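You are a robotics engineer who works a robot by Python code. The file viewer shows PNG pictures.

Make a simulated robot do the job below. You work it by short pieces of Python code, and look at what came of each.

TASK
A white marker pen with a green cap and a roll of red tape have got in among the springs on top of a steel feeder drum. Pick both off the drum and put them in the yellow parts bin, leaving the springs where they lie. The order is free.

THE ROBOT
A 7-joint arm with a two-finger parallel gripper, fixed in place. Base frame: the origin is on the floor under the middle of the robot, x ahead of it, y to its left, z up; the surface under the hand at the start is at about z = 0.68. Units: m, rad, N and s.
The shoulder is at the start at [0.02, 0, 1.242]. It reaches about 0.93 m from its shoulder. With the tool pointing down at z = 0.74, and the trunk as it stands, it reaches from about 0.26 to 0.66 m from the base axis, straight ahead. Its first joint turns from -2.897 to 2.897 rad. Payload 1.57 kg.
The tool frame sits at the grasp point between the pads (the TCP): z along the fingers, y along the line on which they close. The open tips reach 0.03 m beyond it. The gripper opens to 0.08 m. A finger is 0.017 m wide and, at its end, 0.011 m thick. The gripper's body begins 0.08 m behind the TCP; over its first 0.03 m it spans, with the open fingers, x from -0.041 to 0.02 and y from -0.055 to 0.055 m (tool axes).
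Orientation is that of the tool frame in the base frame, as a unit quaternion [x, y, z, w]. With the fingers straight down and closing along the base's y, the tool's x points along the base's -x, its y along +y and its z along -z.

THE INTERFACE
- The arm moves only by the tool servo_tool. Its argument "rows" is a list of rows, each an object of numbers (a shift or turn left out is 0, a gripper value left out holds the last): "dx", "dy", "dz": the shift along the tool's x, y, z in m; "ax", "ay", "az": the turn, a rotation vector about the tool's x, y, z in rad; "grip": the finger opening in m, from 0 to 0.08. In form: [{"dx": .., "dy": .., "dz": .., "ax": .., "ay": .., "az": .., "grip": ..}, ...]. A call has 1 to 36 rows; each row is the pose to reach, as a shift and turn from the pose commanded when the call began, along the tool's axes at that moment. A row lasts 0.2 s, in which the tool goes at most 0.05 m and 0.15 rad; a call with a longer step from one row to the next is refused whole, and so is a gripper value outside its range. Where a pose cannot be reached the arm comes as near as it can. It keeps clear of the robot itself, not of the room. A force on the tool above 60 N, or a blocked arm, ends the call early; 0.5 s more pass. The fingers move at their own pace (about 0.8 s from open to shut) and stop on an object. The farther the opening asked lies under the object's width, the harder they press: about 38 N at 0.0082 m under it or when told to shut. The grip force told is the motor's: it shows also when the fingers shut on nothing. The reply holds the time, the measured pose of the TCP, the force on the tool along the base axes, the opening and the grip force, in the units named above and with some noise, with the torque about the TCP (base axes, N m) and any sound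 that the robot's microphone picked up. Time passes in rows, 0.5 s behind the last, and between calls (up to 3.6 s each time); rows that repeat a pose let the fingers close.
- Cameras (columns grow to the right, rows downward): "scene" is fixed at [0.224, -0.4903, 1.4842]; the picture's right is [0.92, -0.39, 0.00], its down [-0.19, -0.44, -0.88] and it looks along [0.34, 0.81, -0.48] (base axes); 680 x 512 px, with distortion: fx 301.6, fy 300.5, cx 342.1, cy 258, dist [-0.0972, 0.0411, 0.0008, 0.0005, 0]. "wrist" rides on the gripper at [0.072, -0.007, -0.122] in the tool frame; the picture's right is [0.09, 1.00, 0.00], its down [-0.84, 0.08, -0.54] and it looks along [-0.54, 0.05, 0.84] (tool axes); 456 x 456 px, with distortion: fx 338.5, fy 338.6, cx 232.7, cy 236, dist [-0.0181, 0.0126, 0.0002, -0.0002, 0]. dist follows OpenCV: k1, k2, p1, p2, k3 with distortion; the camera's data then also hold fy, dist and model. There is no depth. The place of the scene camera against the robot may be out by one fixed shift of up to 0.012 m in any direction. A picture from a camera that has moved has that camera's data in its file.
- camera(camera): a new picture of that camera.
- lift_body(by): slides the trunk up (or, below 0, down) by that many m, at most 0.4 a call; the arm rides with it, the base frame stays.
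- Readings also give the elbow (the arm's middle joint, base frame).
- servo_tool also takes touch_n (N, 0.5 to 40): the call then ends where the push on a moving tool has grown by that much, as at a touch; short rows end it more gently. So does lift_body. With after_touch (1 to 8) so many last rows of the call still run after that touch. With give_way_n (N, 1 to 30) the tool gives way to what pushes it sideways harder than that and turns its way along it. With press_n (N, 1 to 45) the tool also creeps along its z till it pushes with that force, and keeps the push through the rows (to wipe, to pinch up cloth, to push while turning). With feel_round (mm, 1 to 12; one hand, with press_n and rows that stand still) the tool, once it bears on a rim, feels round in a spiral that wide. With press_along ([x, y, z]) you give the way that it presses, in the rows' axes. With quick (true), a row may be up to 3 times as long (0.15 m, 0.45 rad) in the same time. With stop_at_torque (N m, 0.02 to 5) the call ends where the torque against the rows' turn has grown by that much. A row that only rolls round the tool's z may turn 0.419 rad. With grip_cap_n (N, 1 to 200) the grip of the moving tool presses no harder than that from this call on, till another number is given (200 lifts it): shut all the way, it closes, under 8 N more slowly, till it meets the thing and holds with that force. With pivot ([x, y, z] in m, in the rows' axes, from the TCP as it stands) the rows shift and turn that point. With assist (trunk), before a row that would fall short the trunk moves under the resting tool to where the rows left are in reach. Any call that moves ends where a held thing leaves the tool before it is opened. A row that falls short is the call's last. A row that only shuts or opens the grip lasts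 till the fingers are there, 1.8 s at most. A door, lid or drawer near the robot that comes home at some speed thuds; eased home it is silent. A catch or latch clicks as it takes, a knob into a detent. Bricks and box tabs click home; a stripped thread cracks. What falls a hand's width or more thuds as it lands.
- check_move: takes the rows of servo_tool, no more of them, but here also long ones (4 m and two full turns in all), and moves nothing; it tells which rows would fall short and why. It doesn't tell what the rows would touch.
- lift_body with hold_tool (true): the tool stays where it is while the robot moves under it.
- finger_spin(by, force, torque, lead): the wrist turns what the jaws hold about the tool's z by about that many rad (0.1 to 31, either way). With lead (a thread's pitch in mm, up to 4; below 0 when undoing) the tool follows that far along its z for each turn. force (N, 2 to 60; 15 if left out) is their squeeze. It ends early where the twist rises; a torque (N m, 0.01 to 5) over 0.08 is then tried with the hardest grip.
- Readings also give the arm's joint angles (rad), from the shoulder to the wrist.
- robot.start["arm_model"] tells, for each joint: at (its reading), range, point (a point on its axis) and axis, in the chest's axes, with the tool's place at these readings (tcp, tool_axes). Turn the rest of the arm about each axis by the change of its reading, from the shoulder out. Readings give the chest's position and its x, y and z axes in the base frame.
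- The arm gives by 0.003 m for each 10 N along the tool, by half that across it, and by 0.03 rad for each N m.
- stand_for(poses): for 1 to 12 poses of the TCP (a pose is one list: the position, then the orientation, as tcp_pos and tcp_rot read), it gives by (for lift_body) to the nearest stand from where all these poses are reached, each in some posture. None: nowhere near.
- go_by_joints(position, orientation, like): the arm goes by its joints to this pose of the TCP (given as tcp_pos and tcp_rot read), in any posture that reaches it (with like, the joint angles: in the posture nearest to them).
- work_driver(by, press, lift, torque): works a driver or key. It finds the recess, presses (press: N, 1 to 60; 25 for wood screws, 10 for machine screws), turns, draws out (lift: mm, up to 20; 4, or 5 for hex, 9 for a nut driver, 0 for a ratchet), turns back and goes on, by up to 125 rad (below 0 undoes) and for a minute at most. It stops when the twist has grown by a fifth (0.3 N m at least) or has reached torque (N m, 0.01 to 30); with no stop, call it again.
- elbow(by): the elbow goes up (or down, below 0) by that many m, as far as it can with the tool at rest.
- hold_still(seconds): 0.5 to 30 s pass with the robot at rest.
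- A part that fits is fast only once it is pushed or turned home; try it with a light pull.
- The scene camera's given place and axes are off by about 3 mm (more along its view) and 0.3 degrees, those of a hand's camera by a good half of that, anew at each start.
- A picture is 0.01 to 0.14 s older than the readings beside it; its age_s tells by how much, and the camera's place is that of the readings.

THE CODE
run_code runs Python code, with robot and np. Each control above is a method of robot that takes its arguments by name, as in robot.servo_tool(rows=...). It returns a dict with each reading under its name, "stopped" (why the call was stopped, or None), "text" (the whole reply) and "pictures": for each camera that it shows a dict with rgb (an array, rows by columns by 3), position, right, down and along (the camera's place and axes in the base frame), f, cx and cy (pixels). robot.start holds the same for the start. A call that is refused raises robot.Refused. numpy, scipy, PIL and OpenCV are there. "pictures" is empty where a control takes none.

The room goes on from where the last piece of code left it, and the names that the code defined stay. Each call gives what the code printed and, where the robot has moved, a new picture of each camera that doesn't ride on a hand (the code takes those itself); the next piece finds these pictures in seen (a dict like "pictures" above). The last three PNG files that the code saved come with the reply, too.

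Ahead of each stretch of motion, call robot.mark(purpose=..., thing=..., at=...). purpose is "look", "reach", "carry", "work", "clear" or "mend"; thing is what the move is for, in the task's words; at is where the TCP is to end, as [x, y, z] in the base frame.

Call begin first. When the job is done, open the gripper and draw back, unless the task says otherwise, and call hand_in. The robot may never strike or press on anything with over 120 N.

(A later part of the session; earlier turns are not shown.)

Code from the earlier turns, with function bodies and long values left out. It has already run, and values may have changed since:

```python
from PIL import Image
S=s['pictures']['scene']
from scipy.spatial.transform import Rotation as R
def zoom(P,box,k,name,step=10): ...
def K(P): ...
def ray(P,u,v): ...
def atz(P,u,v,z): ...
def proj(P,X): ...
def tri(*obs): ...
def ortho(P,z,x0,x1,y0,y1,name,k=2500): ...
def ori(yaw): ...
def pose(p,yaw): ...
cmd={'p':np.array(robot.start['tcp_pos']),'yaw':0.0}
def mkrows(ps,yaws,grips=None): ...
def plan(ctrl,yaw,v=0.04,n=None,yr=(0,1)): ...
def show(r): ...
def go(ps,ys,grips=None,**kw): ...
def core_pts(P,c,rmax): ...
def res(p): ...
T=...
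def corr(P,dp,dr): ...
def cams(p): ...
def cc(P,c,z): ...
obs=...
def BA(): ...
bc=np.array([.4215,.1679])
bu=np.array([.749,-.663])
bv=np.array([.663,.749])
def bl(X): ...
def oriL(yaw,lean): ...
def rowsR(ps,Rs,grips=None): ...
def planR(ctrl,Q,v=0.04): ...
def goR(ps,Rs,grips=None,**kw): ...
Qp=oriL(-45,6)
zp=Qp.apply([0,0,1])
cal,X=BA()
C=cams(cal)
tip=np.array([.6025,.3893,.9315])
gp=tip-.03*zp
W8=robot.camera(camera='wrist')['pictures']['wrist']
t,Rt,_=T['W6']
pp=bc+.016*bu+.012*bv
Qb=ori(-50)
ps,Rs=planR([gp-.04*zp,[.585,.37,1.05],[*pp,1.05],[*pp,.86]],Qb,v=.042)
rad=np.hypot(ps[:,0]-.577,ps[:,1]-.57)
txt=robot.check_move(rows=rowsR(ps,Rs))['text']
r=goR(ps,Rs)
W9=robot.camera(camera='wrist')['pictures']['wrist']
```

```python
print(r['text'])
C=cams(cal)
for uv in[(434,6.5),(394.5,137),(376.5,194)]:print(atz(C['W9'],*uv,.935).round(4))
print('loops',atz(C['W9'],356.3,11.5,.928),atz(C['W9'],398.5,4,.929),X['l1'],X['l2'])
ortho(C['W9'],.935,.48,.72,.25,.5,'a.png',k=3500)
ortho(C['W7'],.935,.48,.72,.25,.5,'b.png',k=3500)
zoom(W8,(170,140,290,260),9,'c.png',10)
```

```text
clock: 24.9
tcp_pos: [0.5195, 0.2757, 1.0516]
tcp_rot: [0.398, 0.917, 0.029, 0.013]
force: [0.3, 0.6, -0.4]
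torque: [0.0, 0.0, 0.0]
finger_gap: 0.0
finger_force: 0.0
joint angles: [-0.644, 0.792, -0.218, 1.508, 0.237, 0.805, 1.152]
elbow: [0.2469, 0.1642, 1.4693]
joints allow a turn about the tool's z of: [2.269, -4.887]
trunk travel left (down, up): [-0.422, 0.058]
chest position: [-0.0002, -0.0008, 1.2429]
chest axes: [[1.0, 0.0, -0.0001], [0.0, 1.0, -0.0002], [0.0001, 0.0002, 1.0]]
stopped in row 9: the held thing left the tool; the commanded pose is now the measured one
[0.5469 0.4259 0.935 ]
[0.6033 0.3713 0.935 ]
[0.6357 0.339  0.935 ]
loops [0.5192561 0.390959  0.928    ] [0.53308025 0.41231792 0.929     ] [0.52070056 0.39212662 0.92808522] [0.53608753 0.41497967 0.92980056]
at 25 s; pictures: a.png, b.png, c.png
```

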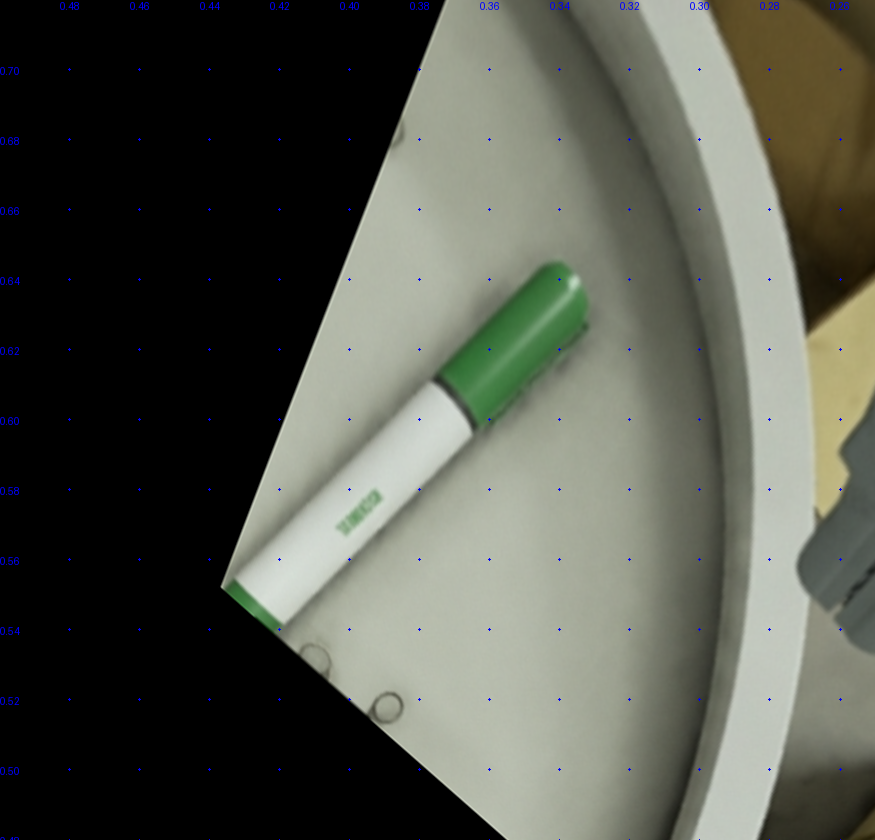

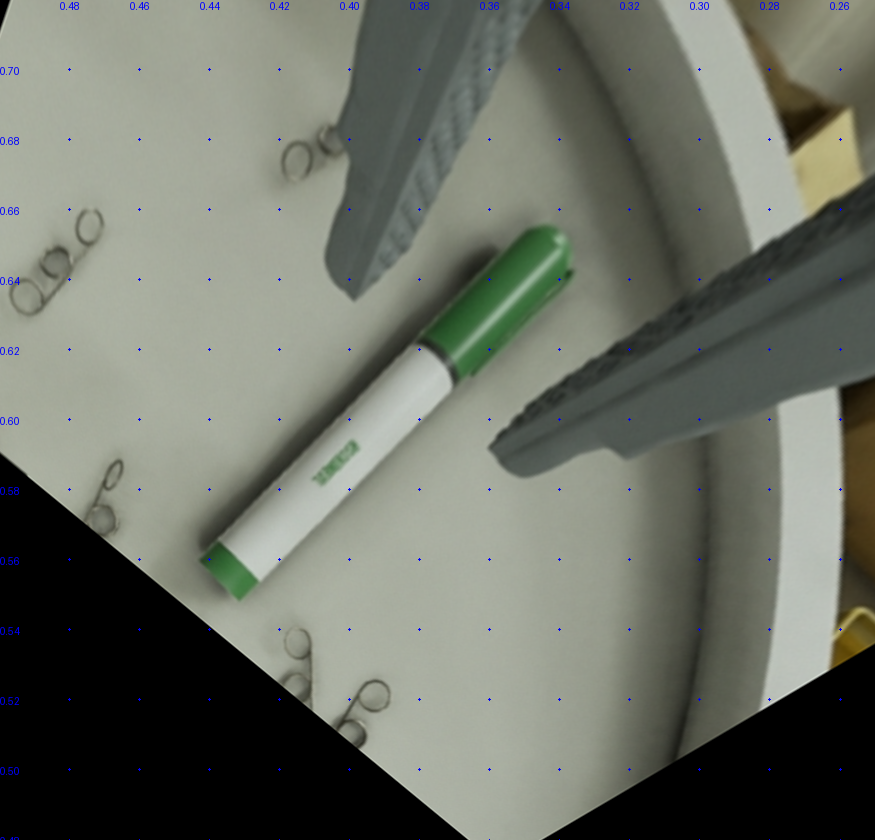

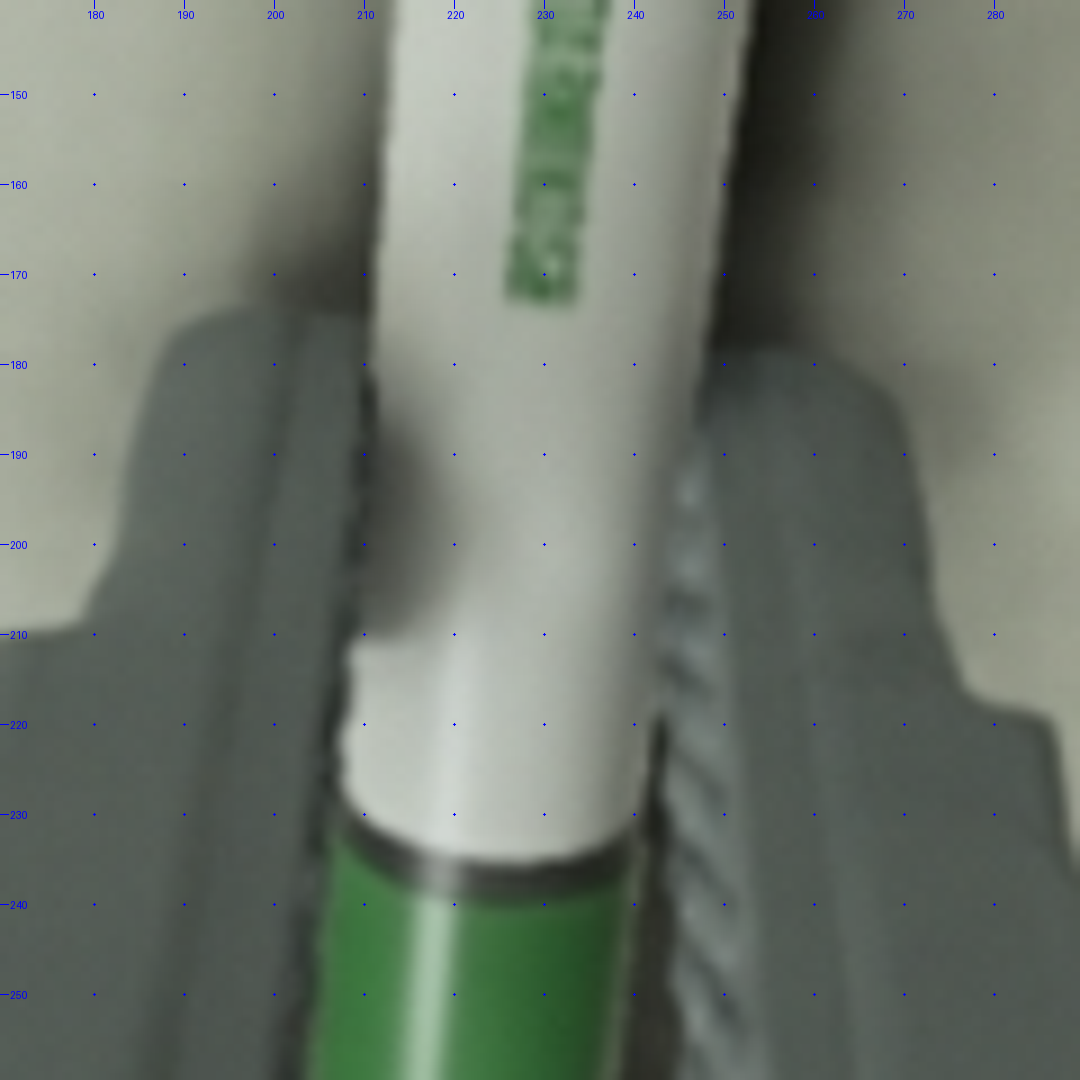

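```python
pc=np.array([.5912,.3848]);Qp=ori(-44.4)
ps,Rs=planR([[*pc,1.05],[*pc,1.01],[*pc,.966]],Qp,v=.032)
print(ps.round(3))
zs=np.arange(.964,.9475,-.002)
txt=robot.check_move(rows=rowsR(list(ps)+[[*pc,z] for z in zs],Rs+[Qp]*len(zs)))['text'];print(txt);assert 'every row' in txt
robot.mark(purpose='mend',thing='white marker pen with a green cap',at=[float(pc[0]),float(pc[1]),.956])
r=goR(ps,Rs,[.036]*len(ps))
W10=robot.camera(camera='wrist')['pictures']['wrist']
T['W10']=(np.array(r['tcp_pos']),R.from_quat(r['tcp_rot']),W10)
if r['stopped'] is None and np.linalg.norm(r['force'])<2.5:
    r=goR([[*pc,z] for z in zs],[Qp]*len(zs),touch_n=2.5)
W11=robot.camera(camera='wrist')['pictures']['wrist']
T['W11']=(np.array(r['tcp_pos']),R.from_quat(r['tcp_rot']),W11)
zoom(W11,(0,0,456,380),3,'a.png',20)
```

```text
[[0.522 0.28  1.052]
 [0.53  0.292 1.051]
 [0.542 0.31  1.05 ]
 [0.557 0.333 1.049]
 [0.574 0.359 1.045]
 [0.59  0.383 1.035]
 [0.591 0.385 1.007]
 [0.591 0.385 0.985]
 [0.591 0.385 0.971]
 [0.591 0.385 0.966]]
every row is in reach
{'stopped': None, 'clock': 27.4, 'tcp_pos': [0.5915, 0.3851, 0.9659], 'tcp_rot': [0.379, 0.925, 0.001, 0.002], 'force': [-0.2, -0.2, 0.4], 'finger_gap': 0.0363, 'finger_force': 0.0, 'joint angles': [-0.653, 1.367, -0.209, 0.586, 0.218, 1.197, 1.309], 'elbow': [0.3093, 0.2137, 1.2836]}
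{'stopped': "stopped in row 6: the force on the tool changed by as much as was asked; the commanded pose now lies on the row's line, as far along as the tool got", 'clock': 29.2, 'tcp_pos': [0.589, 0.3847, 0.9566], 'tcp_rot': [0.379, 0.925, 0.001, 0.002], 'force': [0.7, -0.9, 1.2], 'finger_gap': 0.0363, 'finger_force': 0.1, 'joint angles': [-0.653, 1.381, -0.208, 0.585, 0.218, 1.185, 1.309], 'elbow': [0.3089, 0.2132, 1.2773]}
at 29 s; pictures: scene, a.png
```

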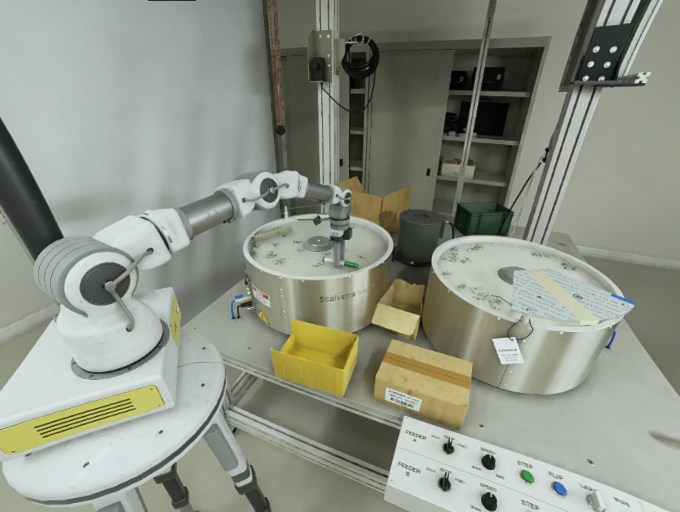

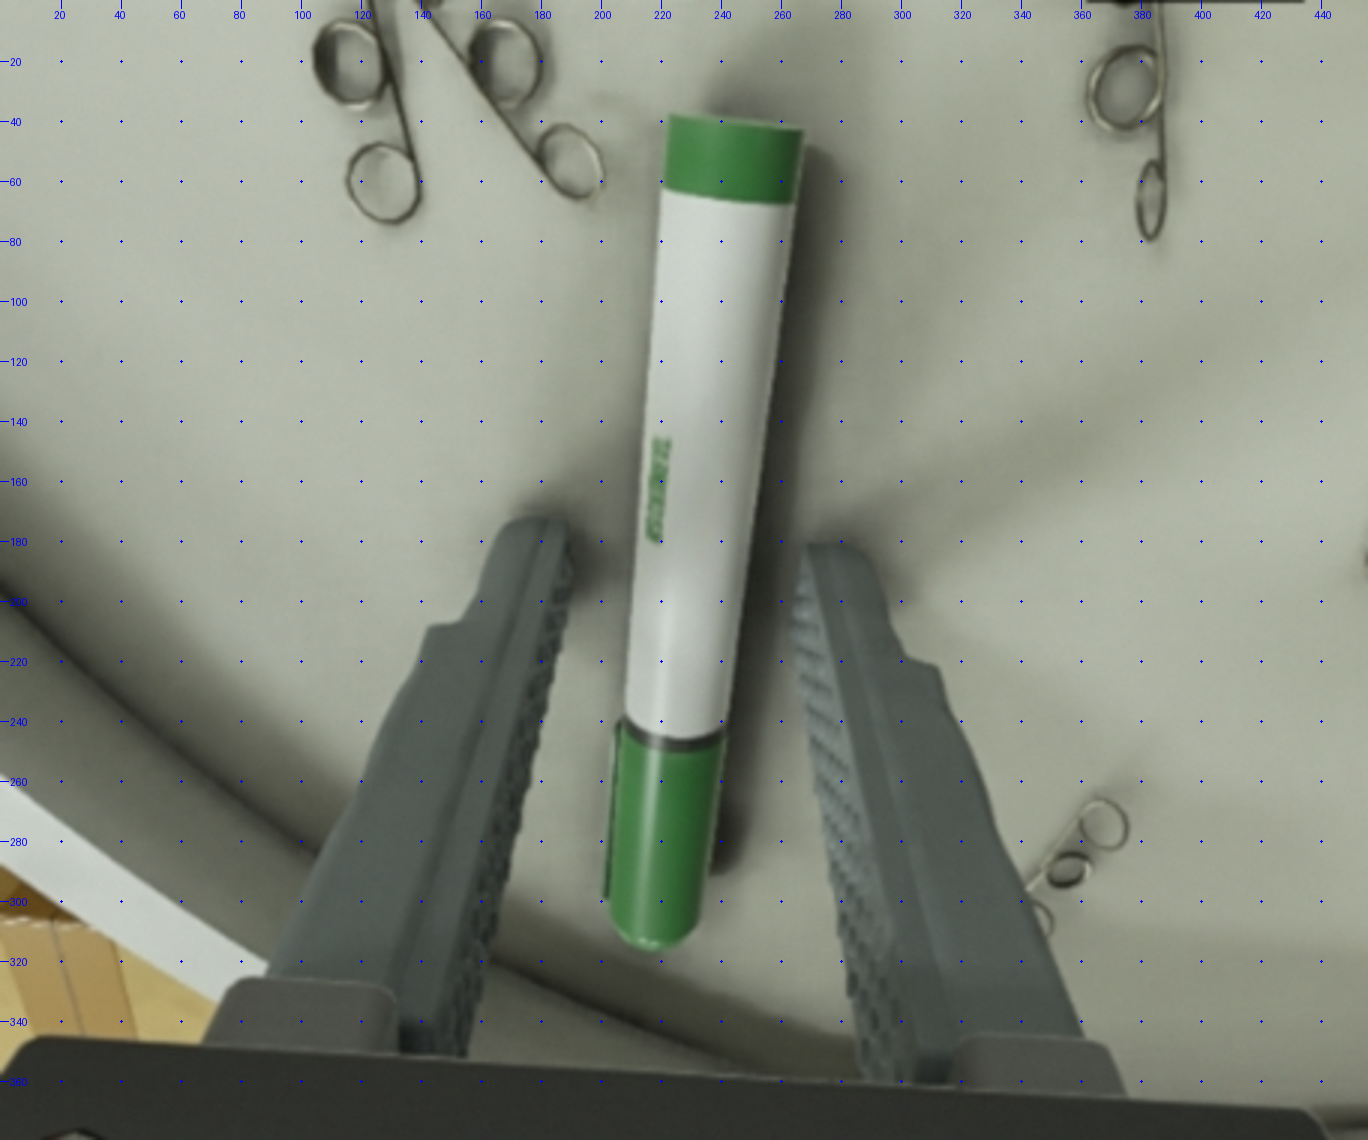

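```python
cmd['p']=np.array([*pc,.9566]);cmd['R']=Qp
r=goR([cmd['p']],[Qp],[0.0],grip_cap_n=16)
Wa=robot.camera(camera='wrist')['pictures']['wrist']
assert r['finger_gap']>.012
robot.mark(purpose='carry',thing='white marker pen with a green cap',at=[float(pp[0]),float(pp[1]),.715])
ps,Rs=planR([[*pc,1.0],[pc[0]-.012,pc[1]-.016,1.012]],Qp,v=.018)
r=goR(ps,Rs)
Wb=robot.camera(camera='wrist')['pictures']['wrist']
Image.fromarray(np.hstack([Wa['rgb'][:380,130:330],Wb['rgb'][:380,130:330]])).resize((1200,1140),Image.BICUBIC).save('a.png')
```

```text
{'stopped': None, 'clock': 30.8, 'tcp_pos': [0.5889, 0.3846, 0.9567], 'tcp_rot': [0.377, 0.926, 0.001, 0.001], 'force': [-0.8, 0.7, -0.2], 'finger_gap': 0.0156, 'finger_force': 13.3, 'joint angles': [-0.653, 1.381, -0.206, 0.588, 0.218, 1.183, 1.304], 'elbow': [0.312, 0.2119, 1.2789]}
{'stopped': None, 'clock': 32.4, 'tcp_pos': [0.5789, 0.3693, 1.012], 'tcp_rot': [0.377, 0.926, 0.001, 0.001], 'force': [0.1, -0.6, -0.2], 'finger_gap': 0.0156, 'finger_force': 13.3, 'joint angles': [-0.665, 1.189, -0.209, 0.82, 0.211, 1.145, 1.272], 'elbow': [0.2976, 0.21, 1.3469]}
at 32 s; pictures: scene, a.png
```

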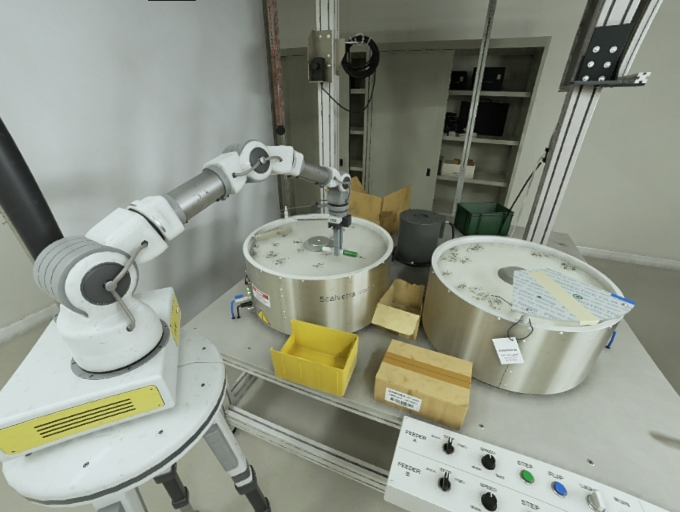

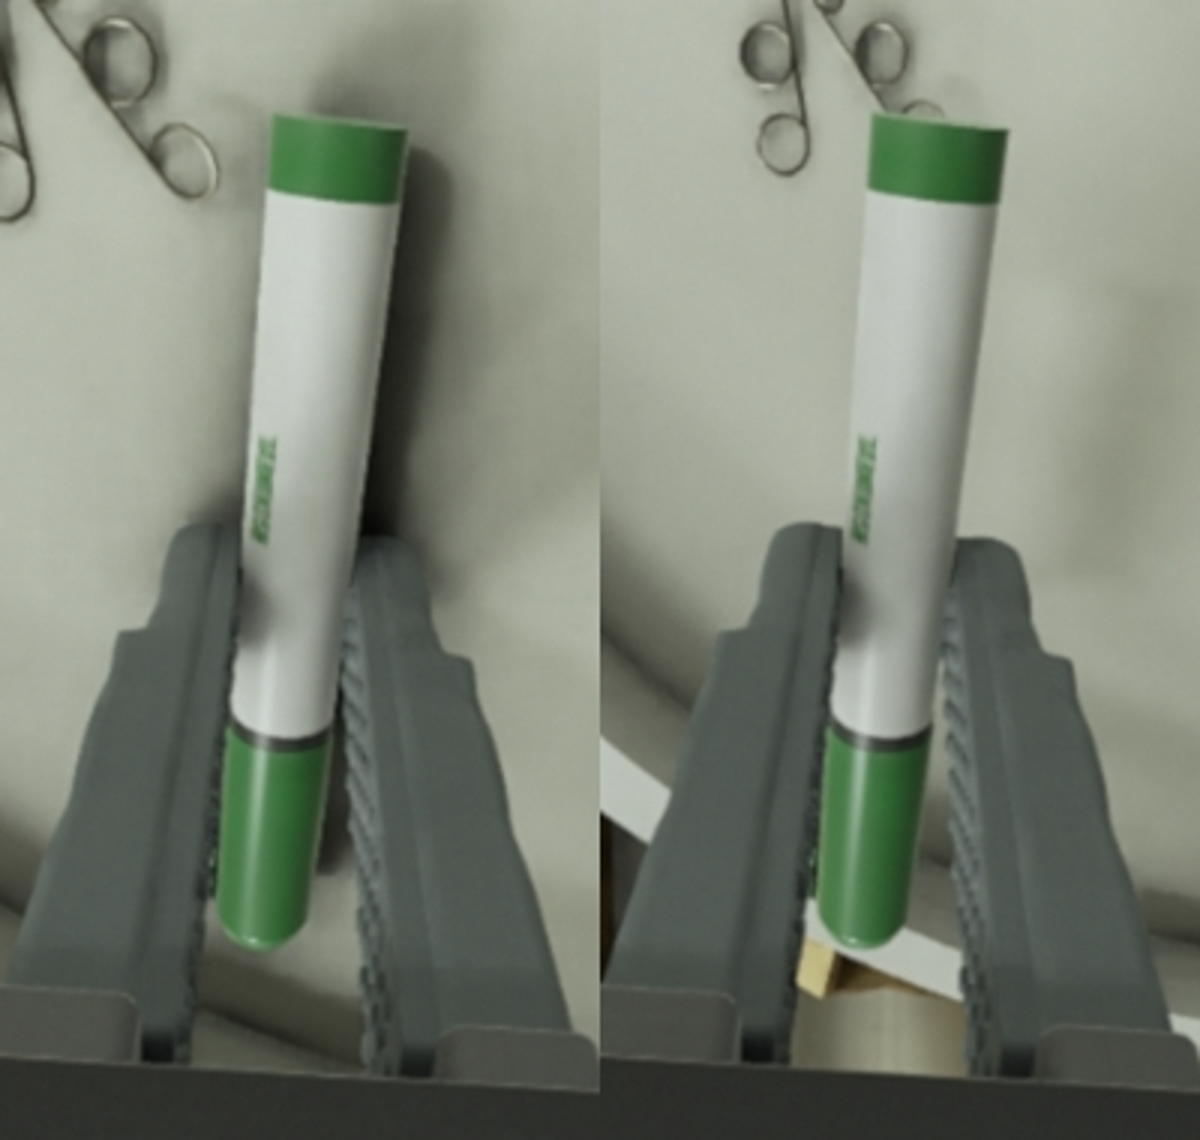

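```python
pp=bc+.013*bu+.014*bv;Qb=ori(-50)
ps,Rs=planR([[.52,.28,1.035],[*pp,1.025],[*pp,.89],[*pp,.726]],Qb,v=.036)
rad=np.hypot(ps[:,0]-.577,ps[:,1]-.57);print(np.c_[ps,rad].round(3))
assert all(ps[(rad>.2)&(rad<.37),2]>1.0)
txt=robot.check_move(rows=rowsR(ps,Rs))['text'];print(txt);assert 'every row' in txt
robot.mark(purpose='carry',thing='white marker pen with a green cap',at=[float(pp[0]),float(pp[1]),.715])
r=goR(ps,Rs)
if r['stopped'] is None and np.linalg.norm(r['force'])<2.5:
    zs=np.arange(.723,.7075,-.003)
    r=goR([[*pp,z] for z in zs],[Qb]*len(zs),touch_n=2.5)
Wc=robot.camera(camera='wrist')['pictures']['wrist']
zoom(Wc,(0,0,456,380),2,'a.png',20)
```

```text
[[0.578 0.367 1.013 0.203]
 [0.574 0.361 1.014 0.209]
 [0.567 0.351 1.016 0.219]
 [0.559 0.338 1.019 0.233]
 [0.547 0.321 1.023 0.251]
 [0.534 0.301 1.026 0.272]
 [0.518 0.279 1.029 0.297]
 [0.501 0.254 1.031 0.325]
 [0.482 0.228 1.03  0.355]
 [0.463 0.2   1.023 0.387]
 [0.447 0.179 1.002 0.412]
 [0.441 0.17  0.968 0.422]
 [0.441 0.17  0.933 0.423]
 [0.441 0.17  0.899 0.423]
 [0.441 0.17  0.866 0.423]
 [0.441 0.17  0.836 0.423]
 [0.441 0.17  0.809 0.423]
 [0.441 0.17  0.784 0.423]
 [0.441 0.17  0.764 0.423]
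 [0.441 0.17  0.748 0.423]
 [0.441 0.17  0.736 0.423]
 [0.441 0.17  0.728 0.423]
 [0.441 0.17  0.726 0.423]]
every row is in reach
{'stopped': None, 'clock': 37.3, 'tcp_pos': [0.44, 0.17, 0.7262], 'tcp_rot': [0.421, 0.907, 0.0, 0.001], 'force': [0.0, -0.8, -0.2], 'finger_gap': 0.0156, 'finger_force': 12.9, 'joint angles': [-0.438, 1.375, -0.063, 1.592, 0.335, 0.185, 0.965], 'elbow': [0.3456, 0.15, 1.2793]}
{'stopped': "stopped in row 6: the force on the tool changed by as much as was asked; the commanded pose now lies on the row's line, as far along as the tool got", 'clock': 38.9, 'tcp_pos': [0.4405, 0.1709, 0.7131], 'tcp_rot': [0.421, 0.907, 0.0, 0.001], 'force': [0.7, -1.4, 1.4], 'finger_gap': 0.0156, 'finger_force': 13.3, 'joint angles': [-0.438, 1.405, -0.063, 1.564, 0.337, 0.182, 0.965], 'elbow': [0.3462, 0.1538, 1.267]}
at 39 s; pictures: scene, a.png
```

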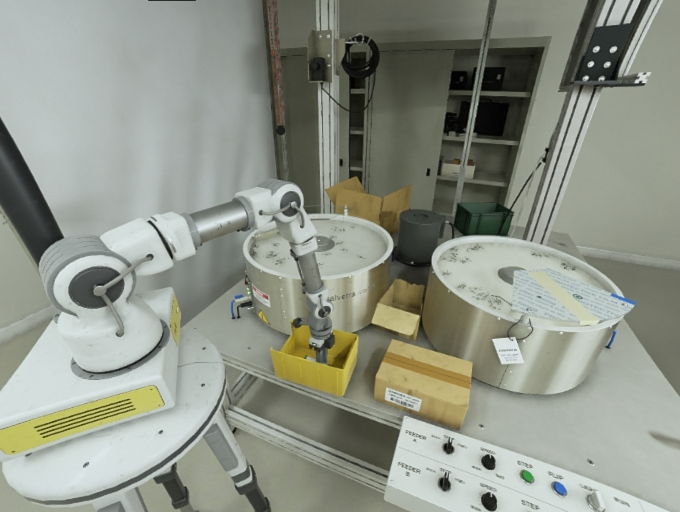

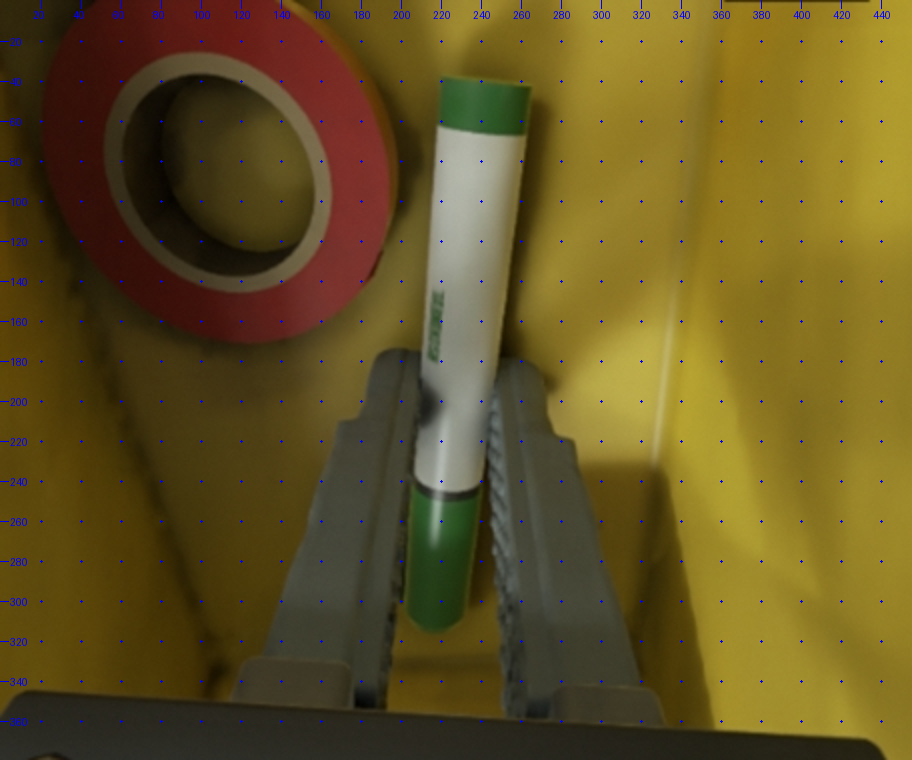

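```python
cmd['p']=np.array([*pp,.7131]);cmd['R']=Qb
robot.mark(purpose='clear',thing='white marker pen with a green cap',at=[float(pp[0]),float(pp[1]),.99])
ps,Rs=planR([[*pp,.99]],Qb,v=.04)
r=goR([cmd['p']]+list(ps),[Qb]+Rs,[.032]+[.032 if p[2]<.89 else .08 for p in ps])
Wd=robot.camera(camera='wrist')['pictures']['wrist']
T['Wd']=(np.array(r['tcp_pos']),R.from_quat(r['tcp_rot']),Wd)
zoom(Wd,(0,0,456,380),2,'a.png',20)
Se=robot.camera(camera='scene')['pictures']['scene']
Image.fromarray(np.hstack([S['rgb'][195:405,230:400],Se['rgb'][195:405,230:400]])).resize((1530,945),Image.LANCZOS).save('b.png')
C=cams(cal)
for n,uv in(('s4',(116,20.5)),('s3',(168,21)),('s1',(374,29)),('s5',(355.5,290))):print(n,(atz(C['W11'],*uv,X[n][2])-X[n]).round(4))
```

```text
{'stopped': None, 'clock': 42.0, 'tcp_pos': [0.4393, 0.1708, 0.9911], 'tcp_rot': [0.421, 0.907, -0.001, 0.0], 'force': [0.1, -0.5, 0.6], 'finger_gap': 0.0802, 'finger_force': 0.0, 'joint angles': [-0.562, 0.71, -0.218, 1.936, 0.283, 0.527, 1.019], 'elbow': [0.2427, 0.13, 1.4924]}
s4 [0.0007 0.0011 0.    ]
s3 [-0.0015 -0.0009  0.    ]
s1 [0.0005 0.0001 0.    ]
s5 [0.0005 0.     0.    ]
at 42 s; pictures: scene, a.png, b.png
```

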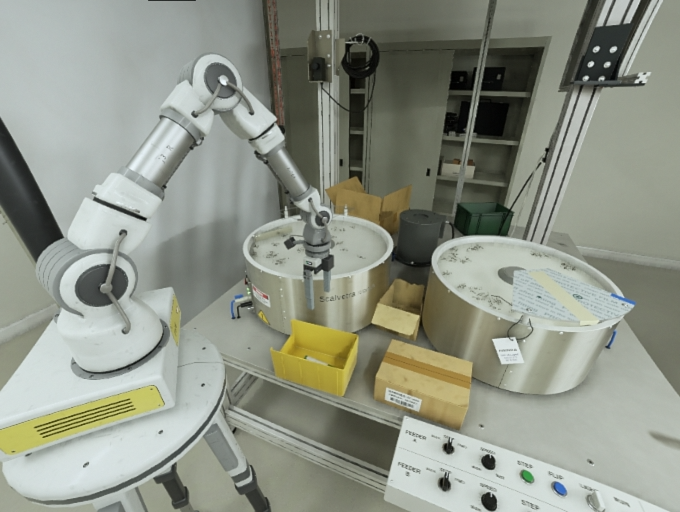

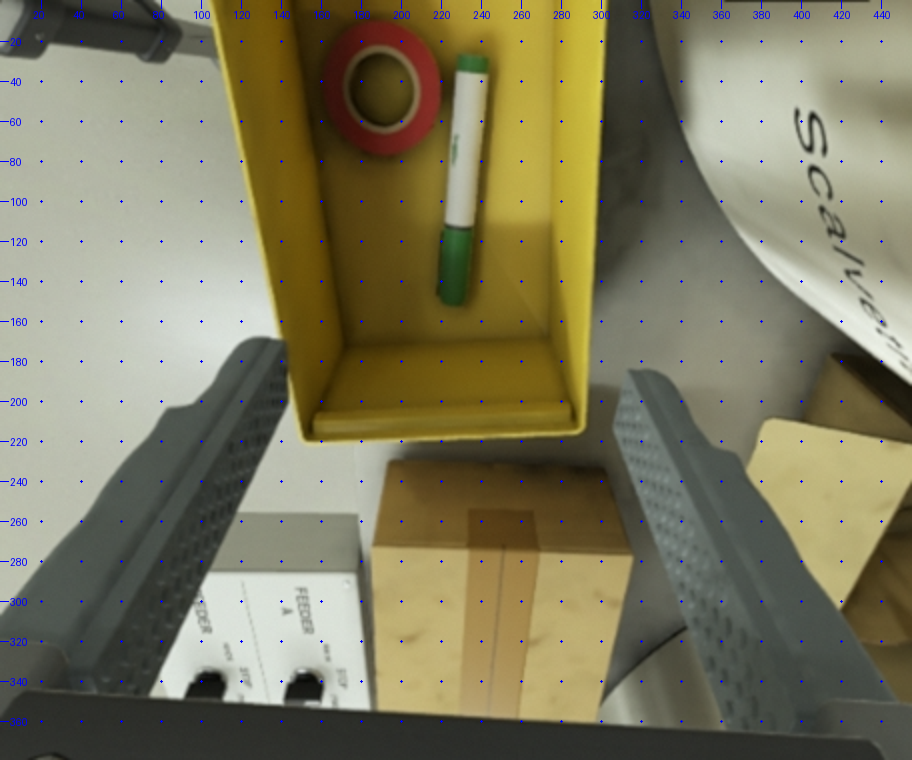

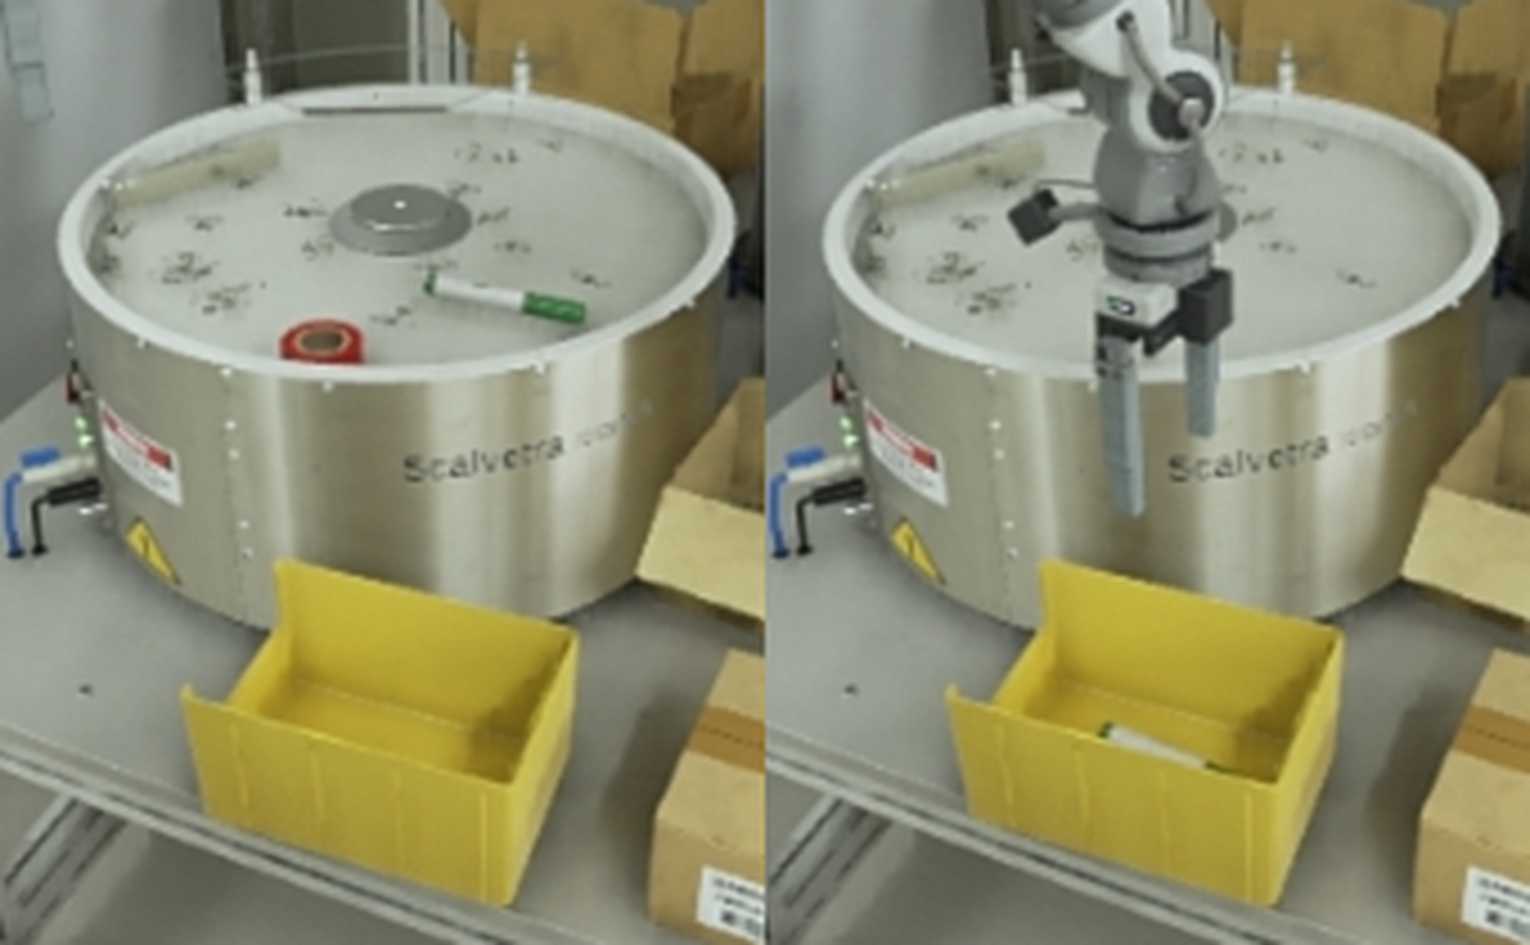

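Request:
hand_in()

```text
Handed in.
```

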